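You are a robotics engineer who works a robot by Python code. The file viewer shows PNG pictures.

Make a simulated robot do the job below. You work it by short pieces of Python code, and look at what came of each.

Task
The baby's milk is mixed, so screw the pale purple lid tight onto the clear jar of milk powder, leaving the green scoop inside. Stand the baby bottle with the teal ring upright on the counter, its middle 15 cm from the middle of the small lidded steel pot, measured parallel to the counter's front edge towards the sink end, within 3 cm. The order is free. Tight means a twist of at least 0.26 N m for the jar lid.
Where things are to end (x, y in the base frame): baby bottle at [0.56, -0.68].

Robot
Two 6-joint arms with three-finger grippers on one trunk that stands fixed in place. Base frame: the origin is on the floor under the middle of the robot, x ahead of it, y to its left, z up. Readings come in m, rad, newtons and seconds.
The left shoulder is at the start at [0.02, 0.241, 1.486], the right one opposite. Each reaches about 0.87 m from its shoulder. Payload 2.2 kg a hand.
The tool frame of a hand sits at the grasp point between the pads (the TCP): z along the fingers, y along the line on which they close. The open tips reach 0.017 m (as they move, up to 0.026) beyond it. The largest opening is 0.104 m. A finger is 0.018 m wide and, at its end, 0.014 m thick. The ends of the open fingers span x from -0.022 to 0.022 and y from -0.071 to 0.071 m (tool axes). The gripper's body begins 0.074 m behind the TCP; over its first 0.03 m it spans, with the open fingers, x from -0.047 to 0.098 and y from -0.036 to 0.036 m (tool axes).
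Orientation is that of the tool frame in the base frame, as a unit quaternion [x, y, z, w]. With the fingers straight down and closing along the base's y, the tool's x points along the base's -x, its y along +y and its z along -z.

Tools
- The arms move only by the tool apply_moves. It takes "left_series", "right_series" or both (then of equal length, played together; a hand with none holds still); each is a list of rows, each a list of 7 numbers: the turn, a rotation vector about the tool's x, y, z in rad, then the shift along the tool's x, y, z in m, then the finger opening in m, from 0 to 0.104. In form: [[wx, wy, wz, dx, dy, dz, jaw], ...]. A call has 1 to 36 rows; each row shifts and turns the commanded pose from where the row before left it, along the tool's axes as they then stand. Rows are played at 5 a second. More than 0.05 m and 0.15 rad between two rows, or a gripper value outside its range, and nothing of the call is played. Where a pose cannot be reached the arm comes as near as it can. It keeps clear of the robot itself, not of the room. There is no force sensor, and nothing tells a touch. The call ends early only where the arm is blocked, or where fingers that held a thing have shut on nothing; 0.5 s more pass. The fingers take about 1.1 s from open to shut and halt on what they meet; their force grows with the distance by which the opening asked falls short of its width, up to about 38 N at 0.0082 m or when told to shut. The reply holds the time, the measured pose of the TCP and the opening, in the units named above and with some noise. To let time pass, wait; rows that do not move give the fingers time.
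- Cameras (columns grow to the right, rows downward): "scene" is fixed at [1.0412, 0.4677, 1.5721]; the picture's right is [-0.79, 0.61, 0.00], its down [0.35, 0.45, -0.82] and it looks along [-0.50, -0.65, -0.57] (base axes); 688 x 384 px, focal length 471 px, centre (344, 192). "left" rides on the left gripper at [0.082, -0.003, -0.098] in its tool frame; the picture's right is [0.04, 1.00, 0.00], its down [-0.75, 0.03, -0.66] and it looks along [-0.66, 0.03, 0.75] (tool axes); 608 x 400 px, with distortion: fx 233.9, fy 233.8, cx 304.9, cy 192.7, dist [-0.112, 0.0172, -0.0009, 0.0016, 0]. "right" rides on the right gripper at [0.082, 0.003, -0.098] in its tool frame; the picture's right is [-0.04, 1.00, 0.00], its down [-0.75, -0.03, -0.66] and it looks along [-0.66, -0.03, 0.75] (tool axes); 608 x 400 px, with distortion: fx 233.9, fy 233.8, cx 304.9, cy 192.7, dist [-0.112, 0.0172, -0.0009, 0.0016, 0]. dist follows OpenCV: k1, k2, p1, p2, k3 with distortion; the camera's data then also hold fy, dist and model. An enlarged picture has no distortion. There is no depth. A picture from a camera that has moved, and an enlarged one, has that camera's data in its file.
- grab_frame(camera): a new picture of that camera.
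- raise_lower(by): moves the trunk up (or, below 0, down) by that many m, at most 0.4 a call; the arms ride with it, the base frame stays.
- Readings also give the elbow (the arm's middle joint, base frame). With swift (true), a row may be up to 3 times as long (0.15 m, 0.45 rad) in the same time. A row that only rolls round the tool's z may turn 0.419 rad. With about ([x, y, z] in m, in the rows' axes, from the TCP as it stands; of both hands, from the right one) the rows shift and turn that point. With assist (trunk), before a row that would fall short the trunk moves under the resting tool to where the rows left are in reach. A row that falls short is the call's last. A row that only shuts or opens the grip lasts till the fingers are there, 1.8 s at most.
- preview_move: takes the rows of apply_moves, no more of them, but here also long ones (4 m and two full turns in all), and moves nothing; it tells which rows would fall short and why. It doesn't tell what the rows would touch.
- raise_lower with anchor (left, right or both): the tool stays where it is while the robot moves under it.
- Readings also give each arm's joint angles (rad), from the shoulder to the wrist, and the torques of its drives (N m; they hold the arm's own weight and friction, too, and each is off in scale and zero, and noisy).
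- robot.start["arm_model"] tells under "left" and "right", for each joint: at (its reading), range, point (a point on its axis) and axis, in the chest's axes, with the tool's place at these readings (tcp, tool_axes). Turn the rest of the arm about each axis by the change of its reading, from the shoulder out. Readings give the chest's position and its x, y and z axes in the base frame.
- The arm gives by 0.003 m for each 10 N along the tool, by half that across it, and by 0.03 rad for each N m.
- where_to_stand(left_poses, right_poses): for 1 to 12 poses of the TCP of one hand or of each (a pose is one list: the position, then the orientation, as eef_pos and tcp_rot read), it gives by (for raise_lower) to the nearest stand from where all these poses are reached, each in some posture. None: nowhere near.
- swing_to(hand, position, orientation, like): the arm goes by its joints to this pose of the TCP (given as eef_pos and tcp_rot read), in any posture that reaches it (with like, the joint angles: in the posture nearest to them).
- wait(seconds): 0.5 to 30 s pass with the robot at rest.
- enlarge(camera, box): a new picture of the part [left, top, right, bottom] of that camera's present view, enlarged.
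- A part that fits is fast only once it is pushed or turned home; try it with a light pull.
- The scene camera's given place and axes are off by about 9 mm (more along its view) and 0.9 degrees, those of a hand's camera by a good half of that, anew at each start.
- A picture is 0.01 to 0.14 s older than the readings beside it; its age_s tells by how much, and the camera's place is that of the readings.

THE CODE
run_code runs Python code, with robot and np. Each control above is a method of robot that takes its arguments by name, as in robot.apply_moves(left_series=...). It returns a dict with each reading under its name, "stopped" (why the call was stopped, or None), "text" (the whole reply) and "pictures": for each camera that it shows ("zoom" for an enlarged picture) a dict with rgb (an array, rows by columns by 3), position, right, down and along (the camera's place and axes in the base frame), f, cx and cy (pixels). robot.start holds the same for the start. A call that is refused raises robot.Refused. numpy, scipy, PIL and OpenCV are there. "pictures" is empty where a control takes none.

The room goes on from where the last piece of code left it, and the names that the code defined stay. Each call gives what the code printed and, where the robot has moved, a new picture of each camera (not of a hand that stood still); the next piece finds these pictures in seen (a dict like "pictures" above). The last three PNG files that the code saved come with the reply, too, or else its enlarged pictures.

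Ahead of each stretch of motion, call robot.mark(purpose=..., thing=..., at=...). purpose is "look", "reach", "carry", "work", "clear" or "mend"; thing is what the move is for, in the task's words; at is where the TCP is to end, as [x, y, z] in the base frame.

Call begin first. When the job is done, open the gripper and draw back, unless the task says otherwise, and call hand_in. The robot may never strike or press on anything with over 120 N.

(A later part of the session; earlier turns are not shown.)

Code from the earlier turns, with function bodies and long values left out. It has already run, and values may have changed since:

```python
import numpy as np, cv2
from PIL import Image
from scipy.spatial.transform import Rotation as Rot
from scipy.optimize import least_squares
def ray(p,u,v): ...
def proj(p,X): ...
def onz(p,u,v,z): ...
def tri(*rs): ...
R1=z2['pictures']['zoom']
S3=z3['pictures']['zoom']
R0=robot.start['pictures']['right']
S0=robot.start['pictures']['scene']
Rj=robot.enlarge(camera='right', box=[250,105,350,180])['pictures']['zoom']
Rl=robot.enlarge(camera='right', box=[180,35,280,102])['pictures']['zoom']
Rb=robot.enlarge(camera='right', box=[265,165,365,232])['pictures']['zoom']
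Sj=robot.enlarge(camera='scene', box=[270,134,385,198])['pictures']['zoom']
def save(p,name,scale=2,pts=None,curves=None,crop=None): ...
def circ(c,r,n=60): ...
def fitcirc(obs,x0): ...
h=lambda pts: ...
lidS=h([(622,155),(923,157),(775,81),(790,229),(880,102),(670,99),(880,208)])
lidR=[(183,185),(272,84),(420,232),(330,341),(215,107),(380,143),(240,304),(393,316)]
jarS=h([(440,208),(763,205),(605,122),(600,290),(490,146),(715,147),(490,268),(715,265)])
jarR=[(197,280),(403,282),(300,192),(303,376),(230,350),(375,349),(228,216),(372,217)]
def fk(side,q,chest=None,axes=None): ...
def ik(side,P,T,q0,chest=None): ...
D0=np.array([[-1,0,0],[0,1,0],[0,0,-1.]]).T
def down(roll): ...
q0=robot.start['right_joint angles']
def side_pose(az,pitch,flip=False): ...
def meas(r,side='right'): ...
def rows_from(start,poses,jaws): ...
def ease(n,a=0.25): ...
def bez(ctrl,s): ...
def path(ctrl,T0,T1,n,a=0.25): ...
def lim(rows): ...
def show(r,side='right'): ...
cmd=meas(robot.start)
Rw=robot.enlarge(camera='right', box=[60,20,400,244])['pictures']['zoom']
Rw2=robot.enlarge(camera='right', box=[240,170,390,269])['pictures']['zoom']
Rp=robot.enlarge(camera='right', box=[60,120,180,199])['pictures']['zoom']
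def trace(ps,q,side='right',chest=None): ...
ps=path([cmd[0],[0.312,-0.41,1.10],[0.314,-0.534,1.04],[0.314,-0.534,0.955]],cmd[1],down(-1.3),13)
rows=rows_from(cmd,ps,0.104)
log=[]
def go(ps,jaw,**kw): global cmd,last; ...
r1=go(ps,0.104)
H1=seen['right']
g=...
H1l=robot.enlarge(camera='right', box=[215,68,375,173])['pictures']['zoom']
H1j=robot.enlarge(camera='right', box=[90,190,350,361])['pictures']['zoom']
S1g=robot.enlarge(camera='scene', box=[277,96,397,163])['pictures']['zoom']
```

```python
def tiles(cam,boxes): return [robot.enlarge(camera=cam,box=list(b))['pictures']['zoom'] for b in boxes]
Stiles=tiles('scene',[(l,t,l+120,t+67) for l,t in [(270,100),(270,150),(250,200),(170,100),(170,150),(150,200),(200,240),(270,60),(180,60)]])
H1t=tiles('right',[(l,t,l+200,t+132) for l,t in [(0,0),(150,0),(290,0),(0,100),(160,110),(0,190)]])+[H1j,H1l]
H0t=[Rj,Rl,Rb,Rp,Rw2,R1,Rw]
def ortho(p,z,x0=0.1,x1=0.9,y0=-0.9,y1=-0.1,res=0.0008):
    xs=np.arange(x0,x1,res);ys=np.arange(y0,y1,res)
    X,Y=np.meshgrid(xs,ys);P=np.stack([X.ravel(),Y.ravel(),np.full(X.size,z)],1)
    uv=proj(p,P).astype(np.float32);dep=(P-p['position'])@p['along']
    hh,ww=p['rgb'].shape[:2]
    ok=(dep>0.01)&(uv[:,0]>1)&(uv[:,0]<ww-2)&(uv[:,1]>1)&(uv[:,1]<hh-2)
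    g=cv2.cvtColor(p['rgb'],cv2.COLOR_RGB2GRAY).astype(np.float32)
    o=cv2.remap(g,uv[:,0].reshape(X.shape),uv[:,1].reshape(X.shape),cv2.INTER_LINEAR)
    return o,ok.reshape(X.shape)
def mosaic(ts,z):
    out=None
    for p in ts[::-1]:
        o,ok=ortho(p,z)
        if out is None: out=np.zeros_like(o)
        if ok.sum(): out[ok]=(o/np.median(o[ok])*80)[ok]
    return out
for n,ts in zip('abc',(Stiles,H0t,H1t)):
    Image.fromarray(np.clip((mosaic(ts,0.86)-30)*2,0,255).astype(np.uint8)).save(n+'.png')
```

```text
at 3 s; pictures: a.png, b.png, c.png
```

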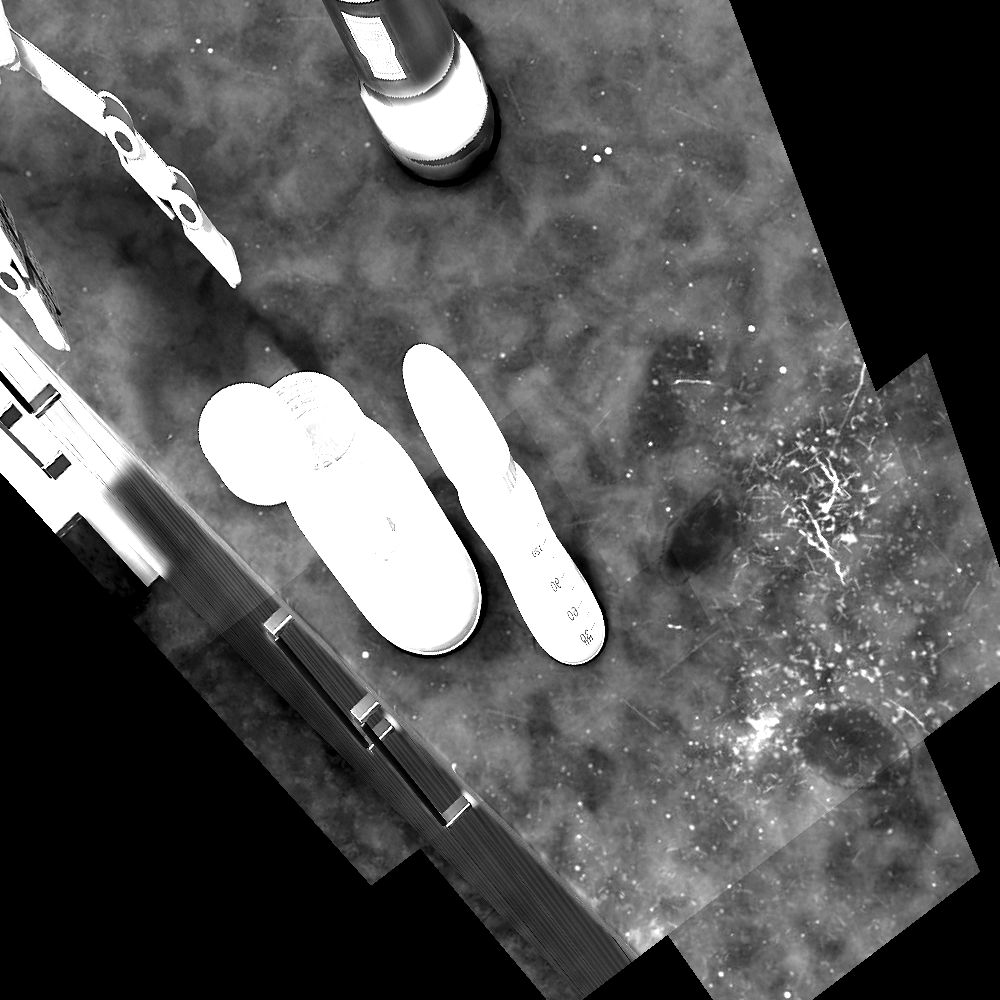

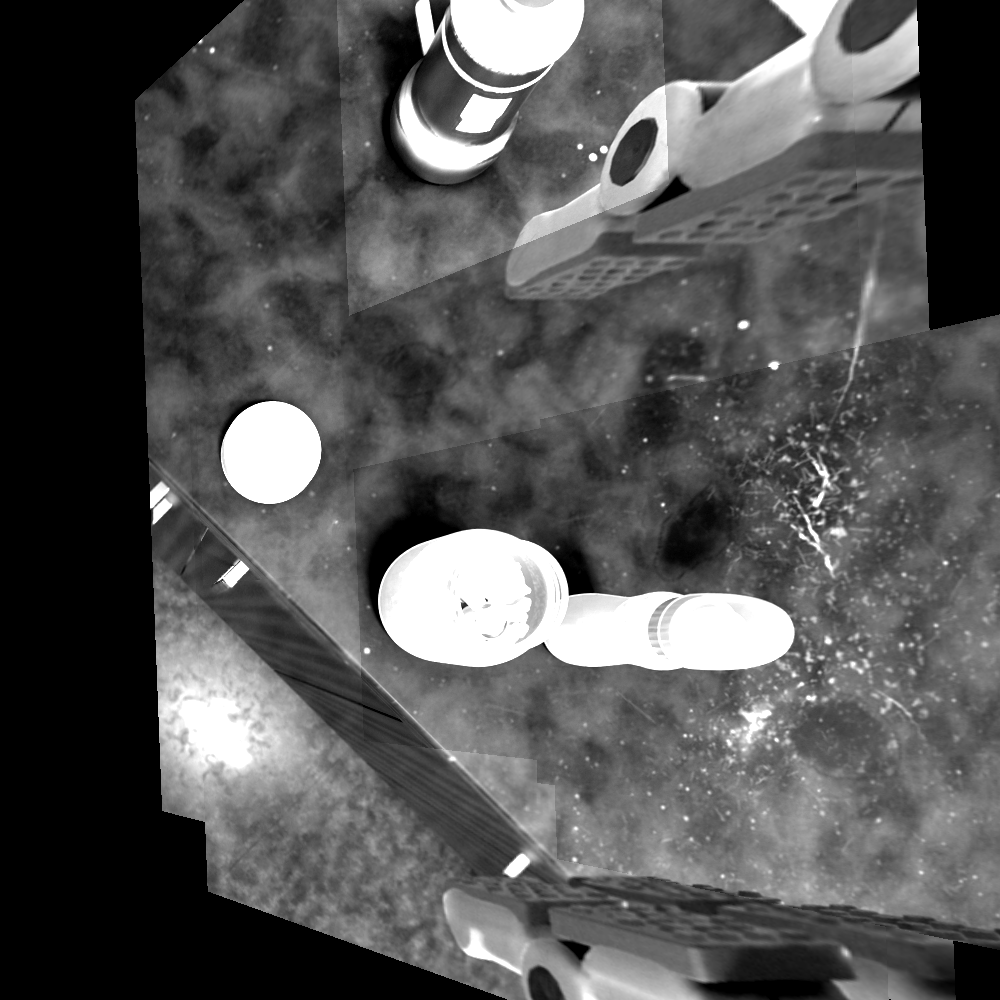

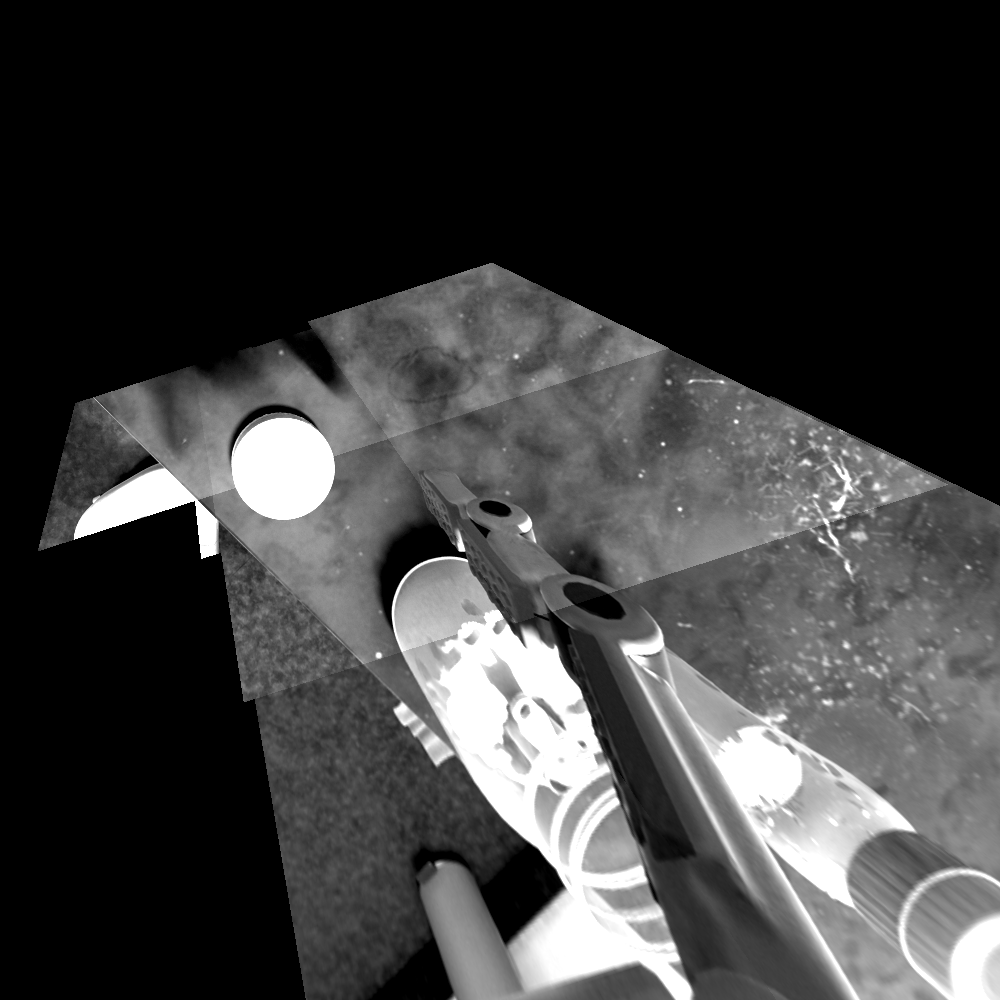

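```python
from scipy import ndimage as ndi
RES=0.0008
def hp(o,ok):
    m=ok.astype(np.float32)
    a=cv2.GaussianBlur(o*m,(0,0),1.3)/np.maximum(cv2.GaussianBlur(m,(0,0),1.3),1e-3)
    b=cv2.GaussianBlur(o*m,(0,0),7)/np.maximum(cv2.GaussianBlur(m,(0,0),7),1e-3)
    return np.where(ok,(a-b)/np.maximum(b,5),0).astype(np.float32)
def hpm(ts,z):
    out=None
    for p in ts[::-1]:
        o,ok=ortho(p,z)
        if out is None: out=np.zeros_like(o)
        out[ok]=hp(o,ok)[ok]
    return out
REF=hpm(Stiles,0.86);M=mosaic(Stiles,0.86)
bad=ndi.binary_opening((M>135)|(M<35),iterations=4)
yy,xx=np.mgrid[:REF.shape[0],:REF.shape[1]]
bad|=((0.1+xx*RES)-(-0.9+yy*RES)<0.757)
bad=ndi.binary_dilation(bad,np.ones((3,3)),iterations=22)
grid=[(i,j) for i in range(50,950,22) for j in range(50,950,22) if not bad[i,j]]
def cam_norm(p,X):
    X=np.atleast_2d(X)-p['position'];return np.stack([X@p['right']/(X@p['along']),X@p['down']/(X@p['along'])],1)
def pixn(p,u,v):
    o,d=ray(p,u,v);return cam_norm(p,o+d)[0]
def match(ts,z=0.86,W=18,S=26,thr=0.7):
    I=hpm(ts,z);out={}
    for (i,j) in grid:
        t=REF[i-W:i+W+1,j-W:j+W+1];s=I[i-W-S:i+W+S+1,j-W-S:j+W+S+1]
        if (s==0).mean()>0.6: continue
        c=cv2.matchTemplate(s,t,cv2.TM_CCOEFF_NORMED);c[~np.isfinite(c)]=0;c[c>0.999]=0
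        a,b=np.unravel_index(c.argmax(),c.shape)
        if c[a,b]<thr or min(a,b)==0 or max(a,b)==2*S: continue
        da=(c[a-1,b]-c[a+1,b])/(2*(c[a-1,b]-2*c[a,b]+c[a+1,b]));db=(c[a,b-1]-c[a,b+1])/(2*(c[a,b-1]-2*c[a,b]+c[a,b+1]))
        X=np.array([0.1+(j+b+db-S)*RES,-0.9+(i+a+da-S)*RES,z])
        out[(i,j)]=cam_norm(ts[0],X)[0]
    return out
m0=match(H0t);m1=match(H1t);print(len(grid),len(m0),len(m1))
Fa=robot.enlarge(camera='right', box=[100,175,240,267])['pictures']['zoom']
Fb=robot.enlarge(camera='right', box=[370,145,510,237])['pictures']['zoom']
save(Fa,'a.png');save(Fb,'b.png')
```

```text
781 511 212
at 3 s; pictures: a.png, b.png
```

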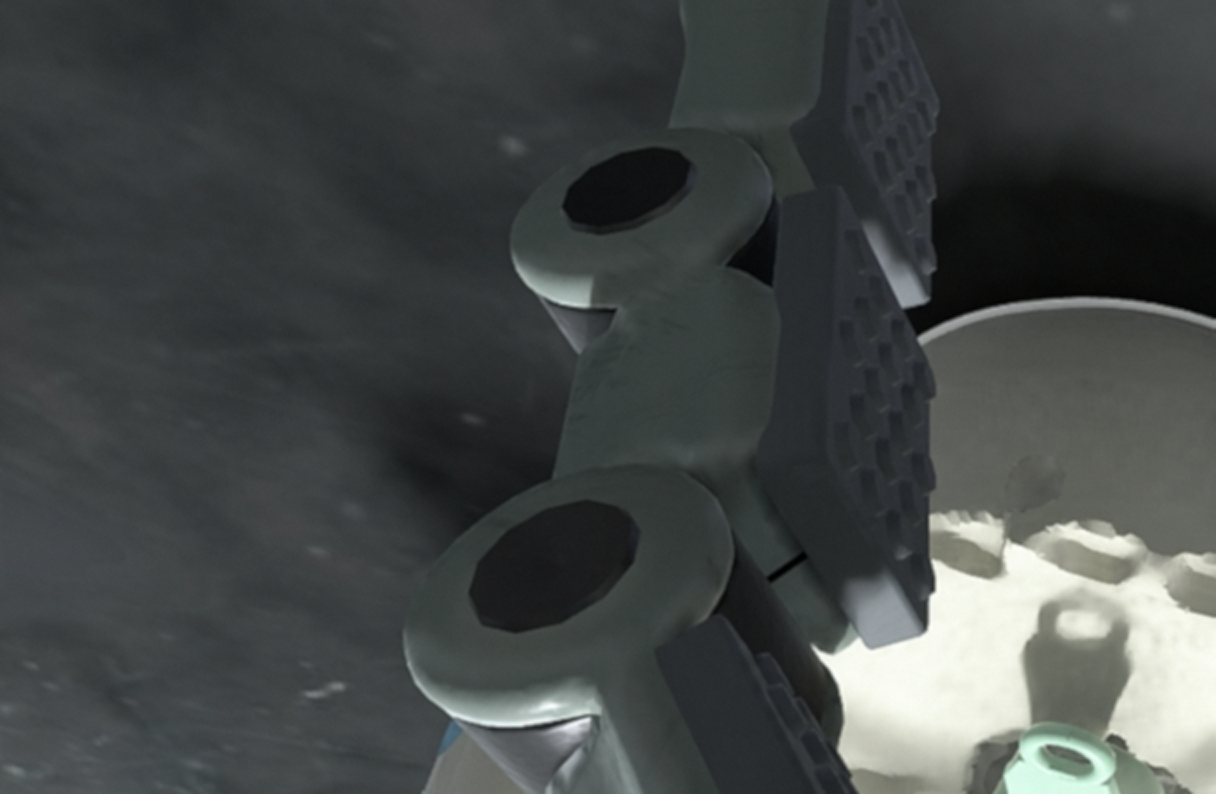

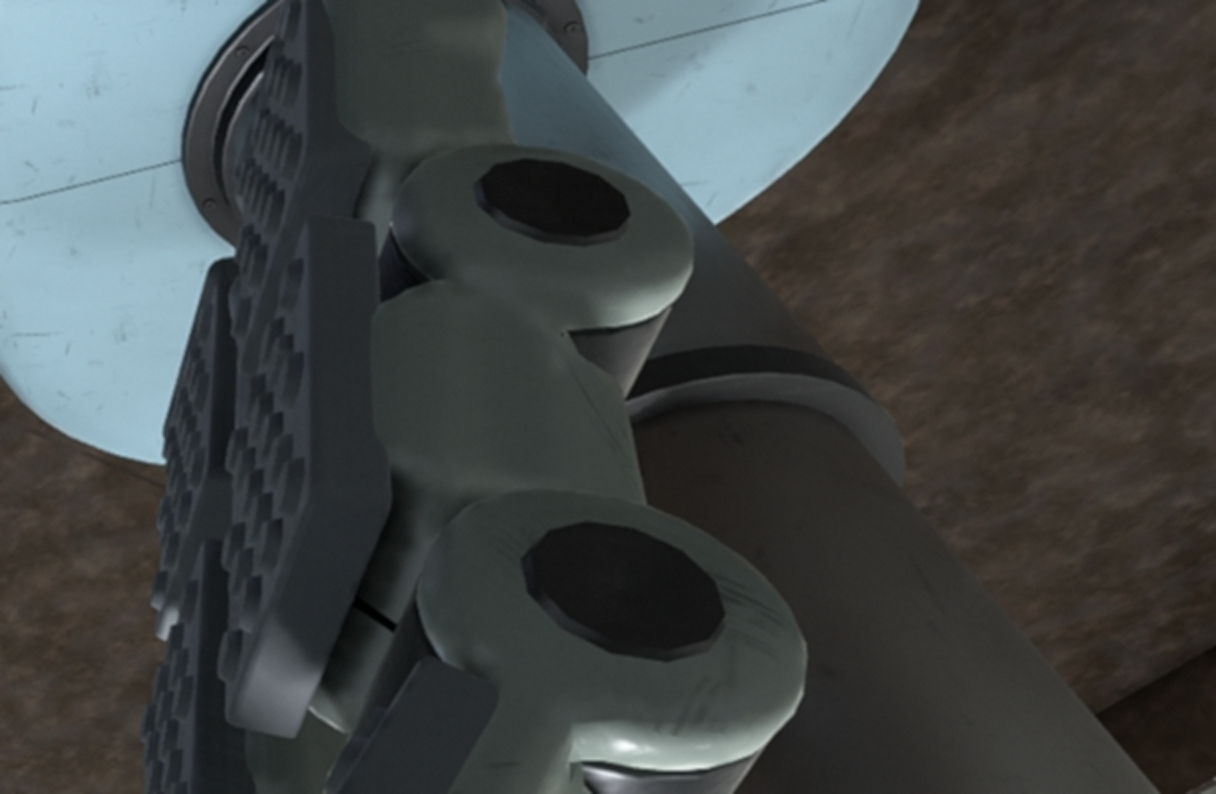

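```python
def camR(p):
    U,_,V=np.linalg.svd(np.stack([p['right'],p['down'],p['along']],1));return U@V
MR=D0.T@camR(R0); MP=np.array([0.0818,0.0032,-0.098])
def toolof(p):
    T=camR(p)@MR.T;return np.array(p['position'])-T@MP,T
print(toolof(R0)[0],toolof(H1)[0],Rot.from_matrix(down(-1.3).T@toolof(H1)[1]).as_rotvec())
views=[(R0,m0),(H1,m1)]
gn={k:cam_norm(S0,[0.1+k[1]*RES,-0.9+k[0]*RES,0.86])[0] for k in grid}
# finger discs: order  -y distal, -y middle, +y distal, +y middle
fh=np.array([pixn(Fa,*h([(628,187)])[0]),pixn(Fa,*h([(553,563)])[0]),pixn(Fb,*h([(555,197)])[0]),pixn(Fb,*h([(627,585)])[0])])
fs=[(H1,np.array([pixn(S1g,*a) for a in h([(436,298),(468,186),(931,233),(898,133)])]),fh)]
rv=lambda v:Rot.from_rotvec(v).as_matrix()
def cams(x): return (np.array(S0['position'])+x[0:3],camR(S0)@rv(x[3:6])),(MP+x[6:9],MR@rv(x[9:12]))
def pn(c,X):
    Y=(X-c[0])@c[1];return Y[:,:2]/Y[:,2:]
def BA(x,parts=False):
    sc,hc=cams(x);z=x[12];r=[]
    for k,(p,m) in enumerate(views):
        P,T=toolof(p);d=x[19+6*k:25+6*k];P=P+d[:3];T=T@rv(d[3:])
        ks=list(m);n=np.array([gn[a] for a in ks]);dd=np.c_[n,np.ones(len(n))]@sc[1].T
        X=sc[0]+dd*((z-sc[0][2])/dd[:,2])[:,None]
        r.append(((pn((P+T@hc[0],T@hc[1]),X)-np.array([m[a] for a in ks]))/0.002).ravel())
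    yd,zd,wd,ym,zm,wm=x[13:19]
    F=np.array([[wd,-yd,zd],[wm,-ym,zm],[wd+.013,yd,zd],[wm+.013,ym,zm]])
    for p,s,hh in fs:
        P,T=toolof(p)
        r.append(((pn(hc,F)-hh)/0.003).ravel());r.append(((pn(sc,P+(F*[-1,1,1])@T.T)-s)/0.0004).ravel())
    r.append(np.r_[x[:3]/.008,x[3:6]/.01,x[6:9]/.004,x[9:12]/.006])
    r.append(x[19:]/np.tile([.0003]*3+[.0005]*3,len(views)))
    return r if parts else np.concatenate(r)
x=np.zeros(19+6*len(views));x[12]=.86;x[13:19]=[.063,-.015,.011,.06,-.04,.011]
s=least_squares(BA,x,loss='cauchy',f_scale=2,x_scale=0.01);
s=least_squares(BA,s.x,loss='cauchy',f_scale=2,x_scale=0.01);XB=s.x
print(XB);print([np.median(np.abs(a)) for a in BA(XB,True)]);print(BA(XB,True)[2:5])
print('sd',np.sqrt(np.diag(np.linalg.inv(s.jac.T@s.jac)))[:13])
def cal(p):
    sc,hc=cams(XB);q=dict(p)
    if np.allclose(p['position'],S0['position']): c=sc
    else:
        P,T=toolof(p);c=(P+T@hc[0],T@hc[1])
    q['position']=c[0];q['right'],q['down'],q['along']=c[1].T;return q
lidH=h([(275,420),(941,440),(600,119),(620,744)])
print('lid',fitcirc([(cal(Sj),lidS),(cal(Rl),lidR),(cal(H1l),lidH)],[.31,-.53,.87,.036]))
print('jar',fitcirc([(cal(Sj),jarS),(cal(Rj),jarR)],[.44,-.42,.957,.034]))
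print('nipple',tri(ray(cal(Sj),*h([(192,270)])[0]),ray(cal(Rb),296,320),ray(cal(H1j),*h([(243,722)])[0])))
print('pot',tri(ray(cal(S3),330,99),ray(cal(Rp),254,271)))
```

```text
[ 0.3094 -0.4038  1.1975] [ 0.3142 -0.5322  0.9552] [0.0001 0.0004 0.0006]
[-0.0091 -0.0083 -0.0044 -0.0017 -0.0038  0.0028 -0.0006  0.0038 -0.001
 -0.0087  0.0043 -0.0011  0.8644  0.0629 -0.0184  0.0101  0.0536 -0.0467
  0.0099  0.0003  0.0003 -0.      0.     -0.0004 -0.0001 -0.0003 -0.0002
  0.     -0.      0.0003  0.    ]
[np.float64(0.10300828637932469), np.float64(0.14805390298347487), np.float64(0.23557640450303877), np.float64(0.1692802792243155), np.float64(0.46371428973073814), np.float64(0.3839976244893697)]
[array([-0.2858, -0.0922, -0.353 , -0.2276, -0.2697,  0.1996, -0.2328,
        0.2383]), array([ 0.0893, -0.0987, -0.1281, -0.5105,  0.2105,  0.2142, -0.07  ,
        0.6779]), array([-1.1346, -1.0343, -0.5472, -0.1747, -0.3802,  0.2754, -0.1598,
        0.953 , -0.2471, -1.4526,  0.7199, -0.1823])]
sd [0.0028 0.0024 0.0039 0.0004 0.002  0.0014 0.0005 0.0003 0.0037 0.0005
 0.0017 0.0018 0.0038]
lid (array([ 0.3193, -0.5295,  0.8786,  0.0373]), np.float64(0.0011191415780922725))
jar (array([ 0.4478, -0.4135,  0.9625,  0.035 ]), np.float64(0.0012537454270925494))
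nipple (array([ 0.5609, -0.3907,  0.9985]), [np.float64(0.0004160249293379353), np.float64(0.0005172705007622397), np.float64(0.0007454327160794626)])
pot (array([ 0.4583, -0.786 ,  0.9691]), [np.float64(3.158396945920137e-05), np.float64(3.1583969459204164e-05)])
at 3 s; pictures: none, as the robot has not moved
```

```python
Fc=robot.enlarge(camera='right', box=[135,148,240,217])['pictures']['zoom']
Fd=robot.enlarge(camera='right', box=[360,122,465,191])['pictures']['zoom']
P,T=toolof(H1)
def tipbox(z=0.017,hw=0.052):
    c=[]
    for xc,sg in ((0,-1),(.013,1),(-.013,1)):
        c.append(np.array([[xc+a,sg*hw,z] for a in np.linspace(-.009,.009,13)]))
        for e in (-.009,.009): c.append(np.array([[xc+e,sg*hw,a] for a in np.arange(z-.03,z,.005)]))
    return c
cv=[P+c@T.T for c in tipbox()]
save(cal(Fc),'a.png',curves=cv);save(cal(Fd),'b.png',curves=cv);save(cal(S1g),'c.png',scale=4,curves=cv,crop=(170,70,500,230))
```

```text
at 3 s; pictures: a.png, b.png, c.png
```

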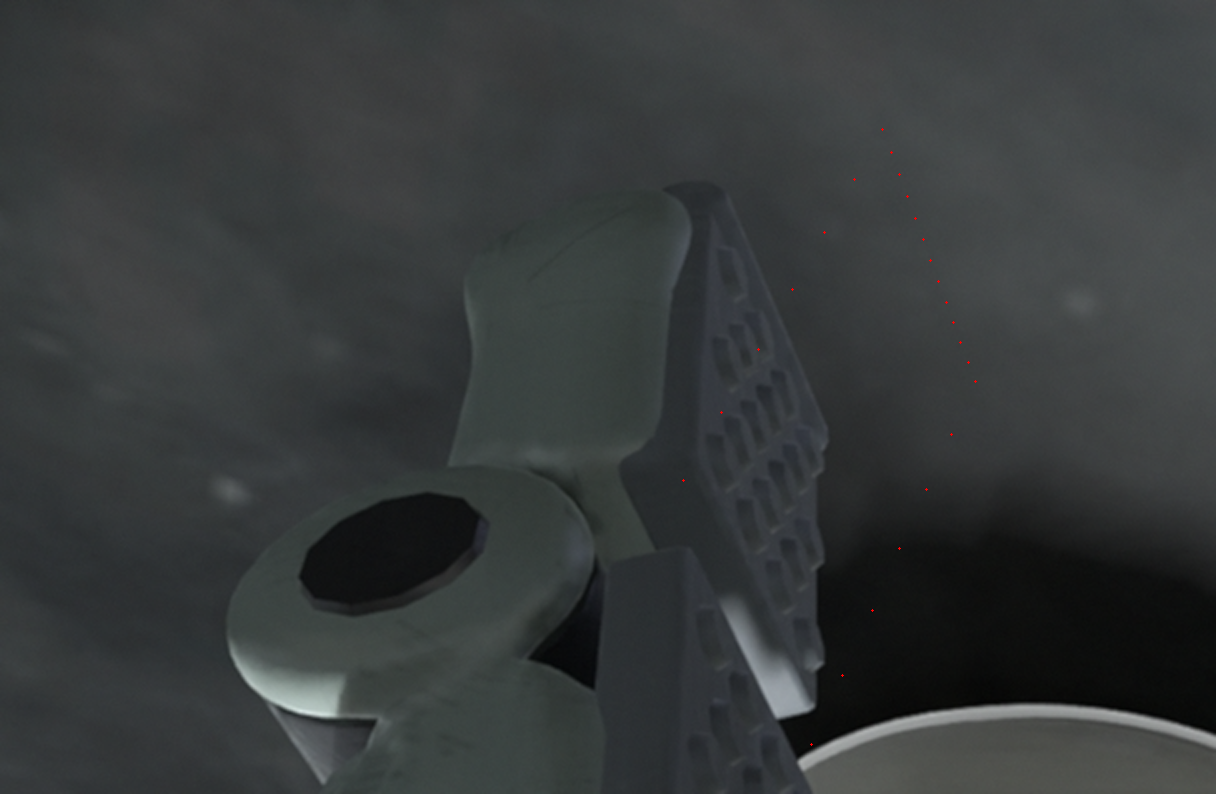

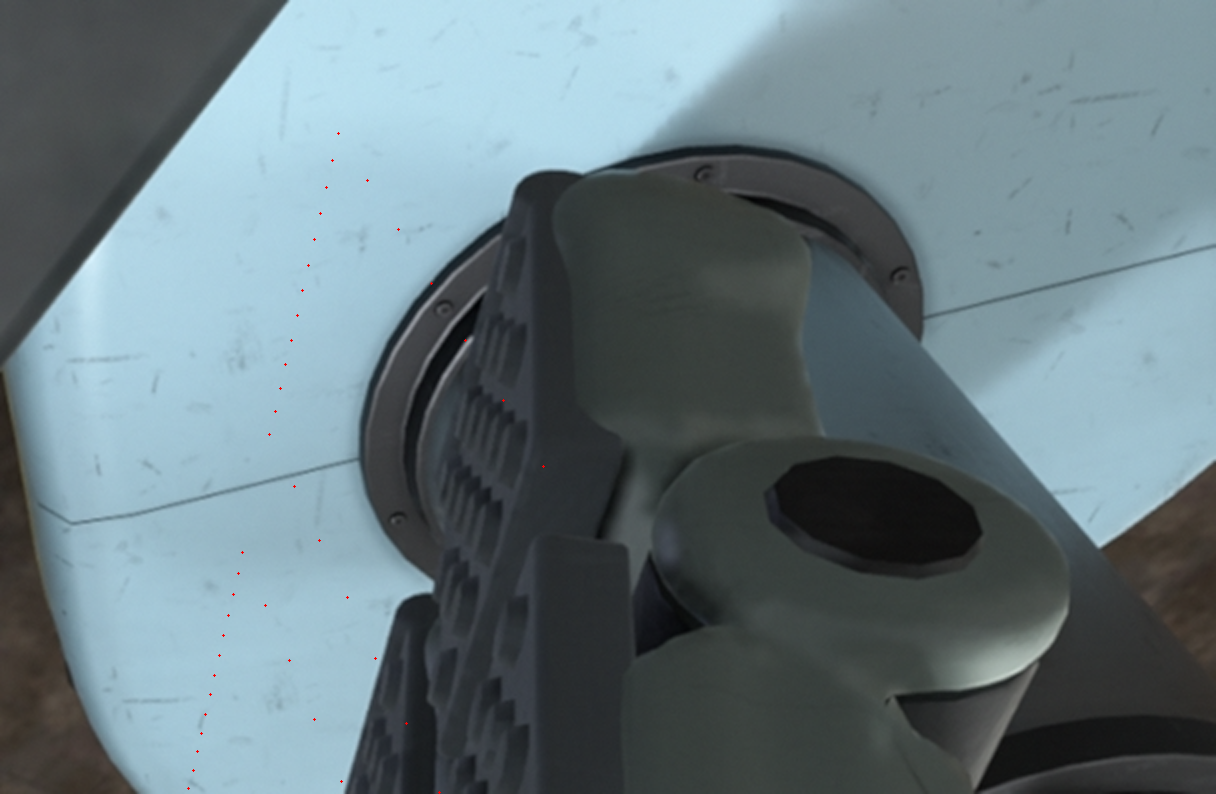

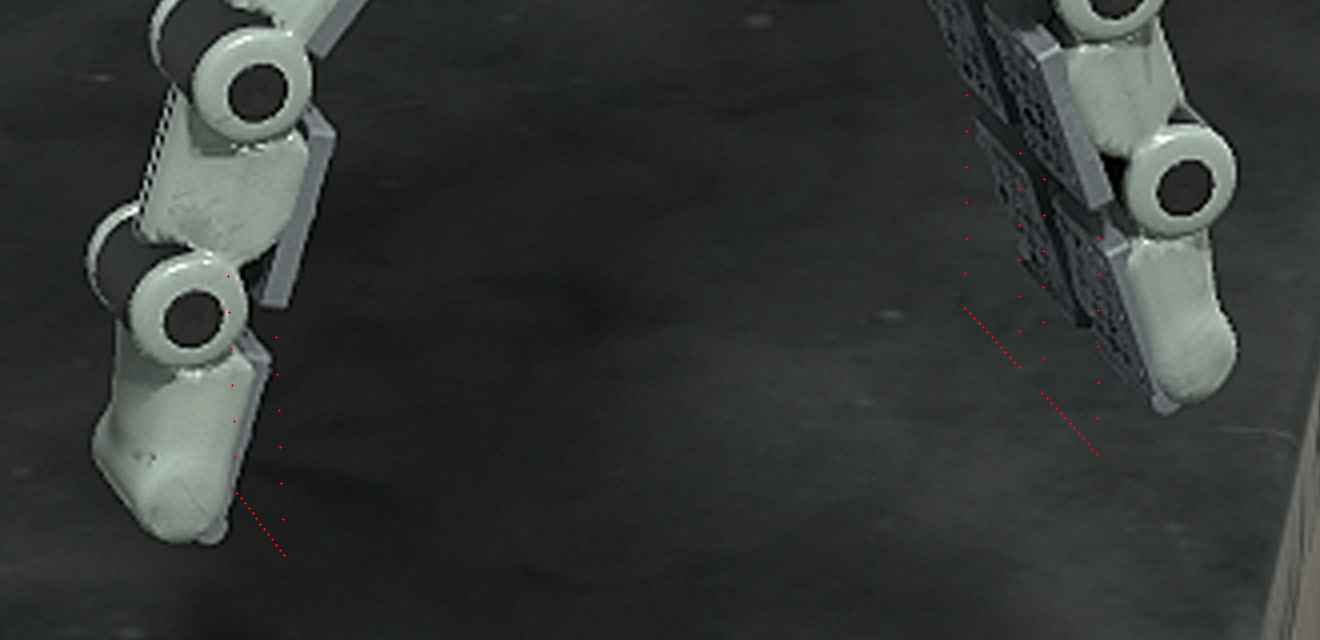

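```python
def tipres(a):
    w,y,z=a
    r=[proj(cal(Fc),P+T@[w,-y,z])[0]-h([(720,182)])[0],proj(cal(Fd),P+T@[w+.013,y,z])[0]-h([(522,174)])[0],
       3*(proj(cal(S1g),P+T@[-w,-y,z])[0]-[170+222/4,70+543/4]),3*(proj(cal(S1g),P+T@[-w-.013,y,z])[0]-[170+1158/4,70+414/4])]
    return np.concatenate(r)
s2=least_squares(tipres,[.008,.06,.015]);print(s2.x,s2.fun)
# lid bottom edge
lidB=h([(927,200),(620,205),(790,279),(880,253)])
lidBH=h([(620,66),(420,120),(800,128),(330,222),(890,226)])
print('lid bottom',fitcirc([(cal(Sj),lidB),(cal(H1l),lidBH)],[.31,-.53,.87,.036]))
LID=np.array([0.3193,-0.5295,0.8786])
save(cal(H1l),'a.png',curves=[circ(LID,0.0373),circ([*LID[:2],0.8644],0.038)])
save(cal(Sj),'b.png',curves=[circ(LID,0.0373),circ([*LID[:2],0.8644],0.038),circ([0.4478,-0.4135,0.9625],0.035),circ([0.4478,-0.4135,0.8644],0.04)])
```

```text
[0.0082 0.0603 0.0137] [-0.0977 -1.796  -0.2626 -0.9371 -4.0485 -3.0467 -3.1799  0.5657]
lid bottom (array([ 0.319 , -0.5298,  0.8651,  0.038 ]), np.float64(0.0007140990958360918))
at 3 s; pictures: a.png, b.png
```

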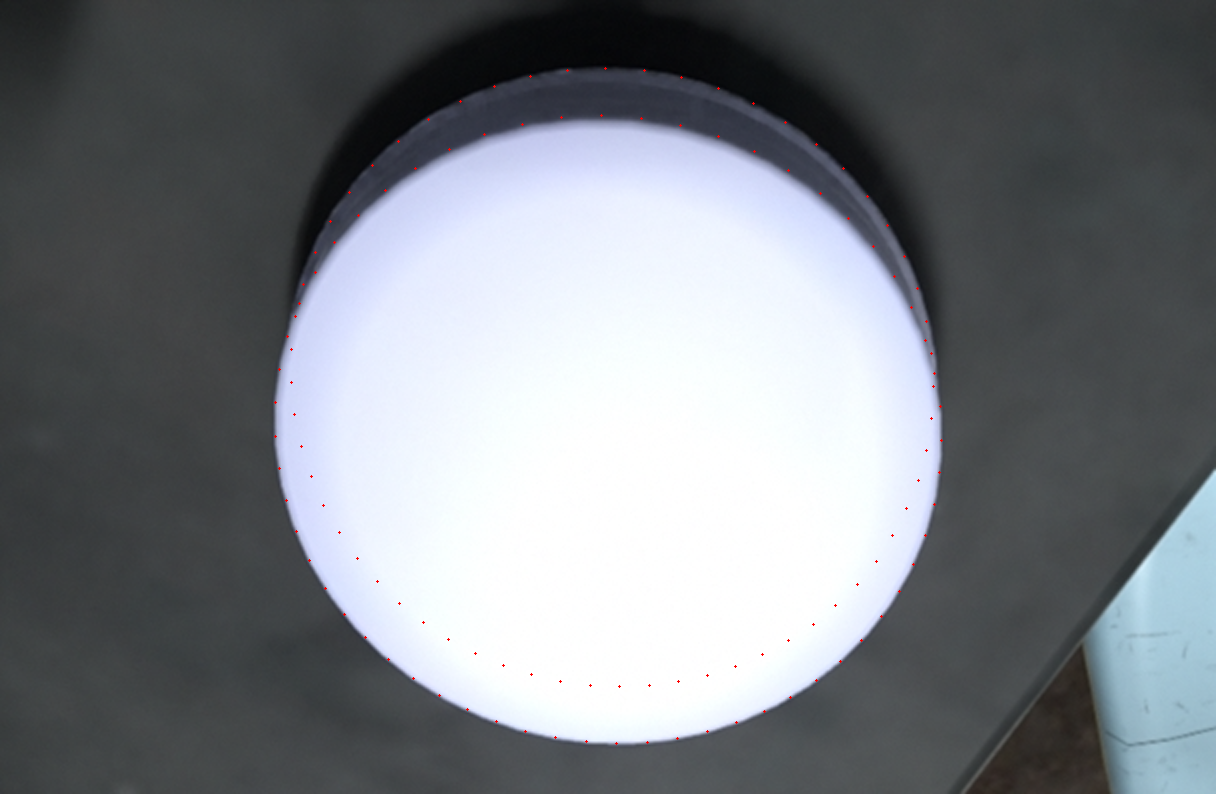

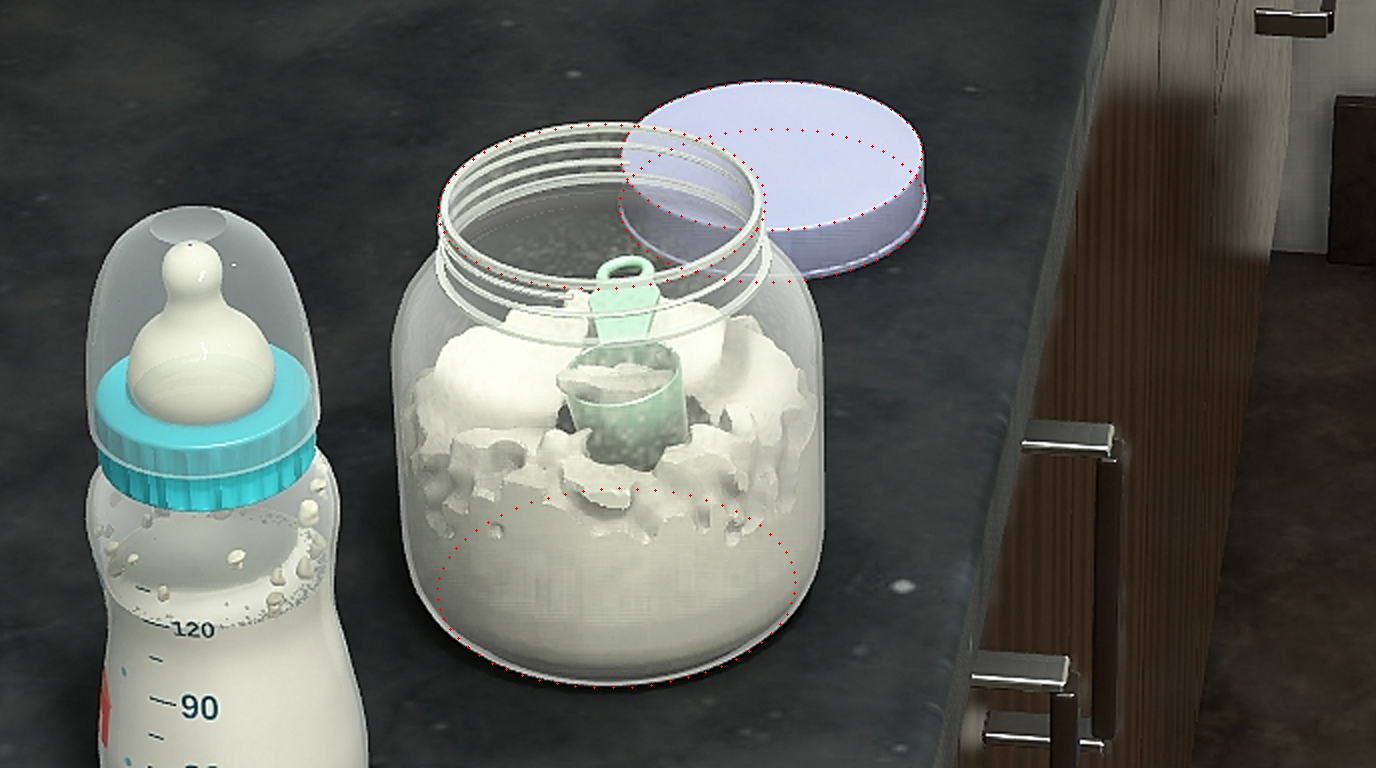

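```python
cmd=(cmd[0]+np.array([0.0001,0.0013,0.0]),cmd[1])
tg=np.array([0.3192,-0.5296,0.8875])
robot.mark(purpose='reach',thing='pale purple lid',at=list(tg))
ps=path([cmd[0],[tg[0],tg[1],0.925],tg],cmd[1],down(-1.3),5)
r2=go(ps,[0.099,0.094,0.089,0.084,0.084])
H2=r2['pictures']['right'];P,T=toolof(H2);print(P,P-cmd[0])
S2g=robot.enlarge(camera='scene', box=[280,108,395,172])['pictures']['zoom']
H2z=robot.enlarge(camera='right', box=[170,80,430,251])['pictures']['zoom']
save(cal(S2g),'a.png',curves=[circ(LID,0.0373)]);save(cal(H2z),'b.png',curves=[circ(LID,0.0373),circ([*LID[:2],0.8644],0.038)])
```

```text
t 4.8 stopped None
  eef_pos [0.3189, -0.5298, 0.8869]
  tcp_rot [-0.606, 0.795, 0.002, 0.0]
  gripper_width 0.0841
  joint angles [-0.061, 0.668, 0.0, 1.265, 0.707, -1.276, -1.497]
  joint torques [9.33, 10.46, -0.08, 3.99, -0.1, -0.12, -0.01]
  chest [0.0007, -0.0006, 1.4854]
  err [-0.0003 -0.0002 -0.0006] [-0.0032 -0.0024 -0.0026]
Traceback (most recent call last):
  File "code15", line 7, in <module>
    H2=r2['pictures']['right'];P,T=toolof(H2);print(P,P-cmd[0])
       ~~~~~~~~~~~~~~^^^^^^^^^
KeyError: 'right'
at 5 s; pictures: scene, right
```

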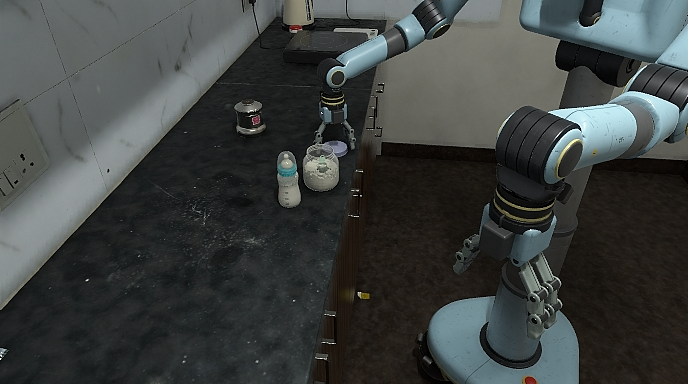

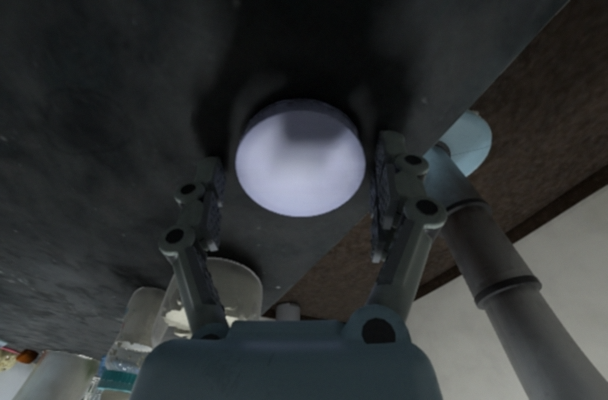

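```python
H2=seen['right'];P,T=toolof(H2);print(P,P-cmd[0])
S2g=robot.enlarge(camera='scene', box=[280,108,395,172])['pictures']['zoom']
H2z=robot.enlarge(camera='right', box=[170,80,430,251])['pictures']['zoom']
save(cal(S2g),'a.png',curves=[circ(LID,0.0373)]);save(cal(H2z),'b.png',curves=[circ(LID,0.0373),circ([*LID[:2],0.8644],0.038)])
```

```text
[ 0.3207 -0.53    0.8871] [ 0.0015 -0.0004 -0.0004]
at 5 s; pictures: a.png, b.png
```

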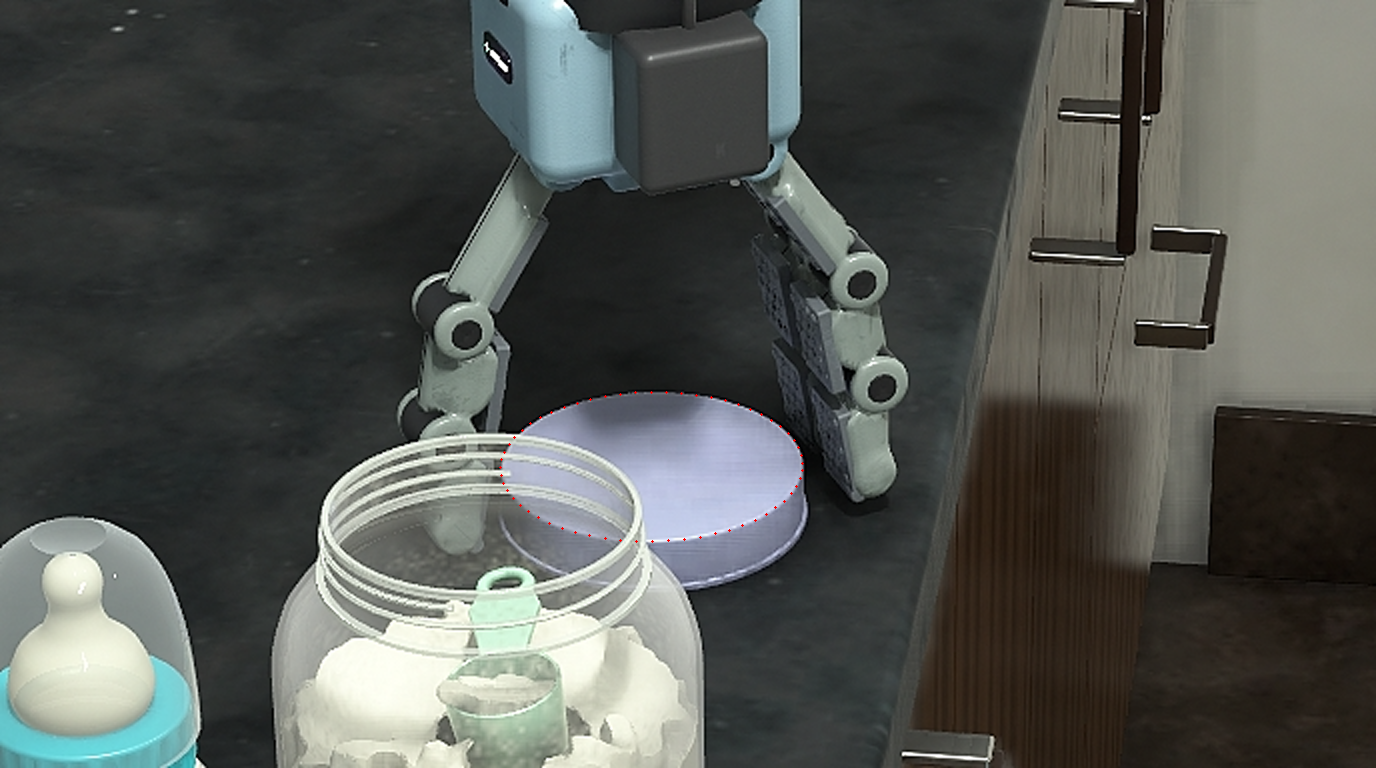

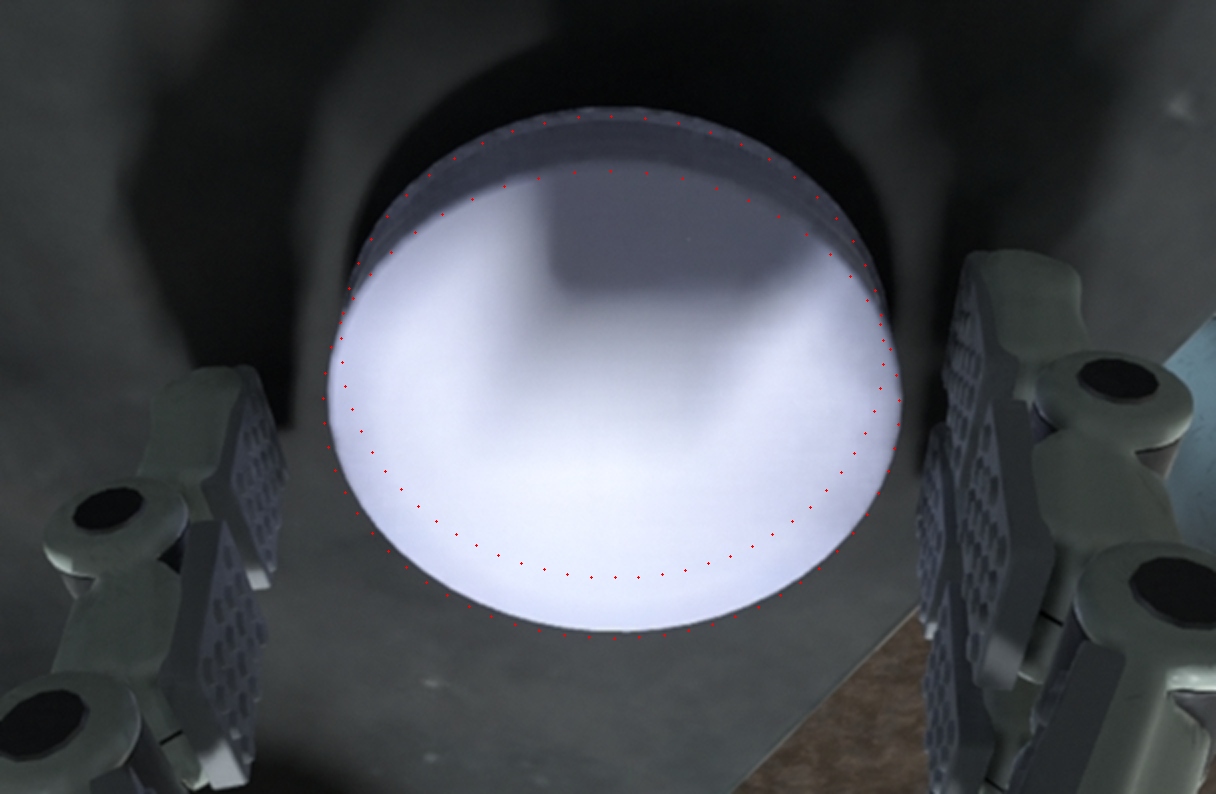

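```python
def tipres(a):
    w,y,z=a
    r=[proj(cal(H2z),P+T@[w,-y,z])[0]-h([(253,366)])[0],proj(cal(H2z),P+T@[w+.013,y,z])[0]-h([(968,252)])[0],
       (proj(cal(S2g),P+T@[-w,-y,z])[0]-h([(481,551)])[0]),(proj(cal(S2g),P+T@[-w-.013,y,z])[0]-h([(853,502)])[0])]
    return np.concatenate(r)
s2=least_squares(tipres,[.008,.05,.015]);print(s2.x,s2.fun, 'clearance',P[2]-s2.x[2]-0.8644)
def intool(p):
    # picture with the camera placed in a frame x=tool x, y=-tool y, z=-tool z
    sc,hc=cams(XB);q=dict(p);F=np.diag([1,-1,-1.]);q['position']=F@hc[0];q['right'],q['down'],q['along']=(F@hc[1]).T;return q
def fitR(p,pts,r,x0):
    def res(x): return [np.hypot(*(onz(p,u,v,x[2])[:2]-x[:2]))-r for u,v in pts]
    s=least_squares(res,x0,x_scale=.01);return s.x,np.abs(s.fun).max()
lidH2=h([(328,390),(902,400),(612,160),(615,631)])
print('H2',fitR(intool(H2z),lidH2,0.0371,[0,0,-.01]))
print('H1',fitR(intool(H1l),lidH,0.0371,[0,0,-.07]))
print('H2 base',fitR(cal(H2z),lidH2,0.0371,LID),'H1 base',fitR(cal(H1l),lidH,0.0371,LID))
for r_,p_ in ((robot.start,R0),(r1,H1),(r2,H2)):
    print(fk('right',r_['right_joint angles'])[0],r_['right_eef_pos'],toolof(p_)[0])
```

```text
[0.0085 0.0465 0.0178] [-0.0123 -0.196   0.1196  0.206   0.1008 -0.0932 -0.1012  0.1568] clearance 0.004973599529499939
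H2 (array([ 0.001, -0.002, -0.009]), np.float64(2.8146091864494904e-05))
H1 (array([-0.0039,  0.0041, -0.0758]), np.float64(3.351686798085812e-05))
H2 base (array([ 0.3185, -0.5304,  0.8783]), np.float64(7.281231029823004e-05)) H1 base (array([ 0.3192, -0.5296,  0.8793]), np.float64(3.8044445555975026e-05))
[ 0.309  -0.4042  1.1981] [0.3093, -0.4046, 1.1977] [ 0.3094 -0.4038  1.1975]
[ 0.3134 -0.5329  0.955 ] [0.3124, -0.5335, 0.9551] [ 0.3142 -0.5322  0.9552]
[ 0.3194 -0.5303  0.8869] [0.3189, -0.5298, 0.8869] [ 0.3207 -0.53    0.8871]
at 5 s; pictures: none, as the robot has not moved
```

```python
tg=cmd[0]+cmd[1]@np.array([0.001,0.0015,0.001])
robot.mark(purpose='reach',thing='pale purple lid',at=list(tg))
r3=go([(tg,cmd[1])]*2,[0.079,0.060])
S3g=robot.enlarge(camera='scene', box=[280,108,395,172])['pictures']['zoom']
H3z=robot.enlarge(camera='right', box=[170,80,430,251])['pictures']['zoom']
save(cal(S3g),'a.png',curves=[circ(LID,0.0373)]);save(intool(H3z),'b.png',curves=[circ([0,0,-.008],0.0371)])
print(r3['text'])
```

```text
t 5.6 stopped None
  eef_pos [0.3173, -0.5313, 0.8869]
  tcp_rot [-0.606, 0.795, 0.0, 0.0]
  gripper_width 0.072
  joint angles [-0.072, 0.672, 0.0, 1.272, 0.71, -1.267, -1.496]
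  joint torques [9.58, 10.23, -0.09, 3.61, -0.09, -0.1, -0.07]
  chest [0.0006, -0.0005, 1.4853]
  err [-0.0002 -0.0011  0.0004] [ 0.      0.     -0.0026]
t: 5.6
left_eef_pos: [0.6149, 0.2409, 1.111]
left_tcp_rot: [0.0, 1.0, 0.001, 0.0]
left_gripper_width: 0.1041
left_joint angles: [0.853, 0.0, 0.0, 0.941, 0.0, -1.794, 0.0]
left_joint torques: [17.36, 0.02, -1.36, 9.93, -0.11, -0.06, -0.19]
left_elbow: [0.2998, 0.2412, 1.2833]
right_eef_pos: [0.3173, -0.5313, 0.8869]
right_tcp_rot: [-0.606, 0.795, 0.0, 0.0]
right_gripper_width: 0.072
right_joint angles: [-0.072, 0.672, 0.0, 1.272, 0.71, -1.267, -1.496]
right_joint torques: [9.58, 10.23, -0.09, 3.61, -0.09, -0.1, -0.07]
right_elbow: [0.0323, -0.4551, 1.2144]
right joints allow a turn about the tool's z of: [4.363, -1.396]
trunk travel left (down, up): [-0.678, 0.064]
chest position: [0.0006, -0.0005, 1.4853]
chest axes: [[1.0, 0.0, -0.0013], [0.0, 1.0, 0.0001], [0.0013, -0.0001, 1.0]]
at 6 s; pictures: scene, right, a.png, b.png
```

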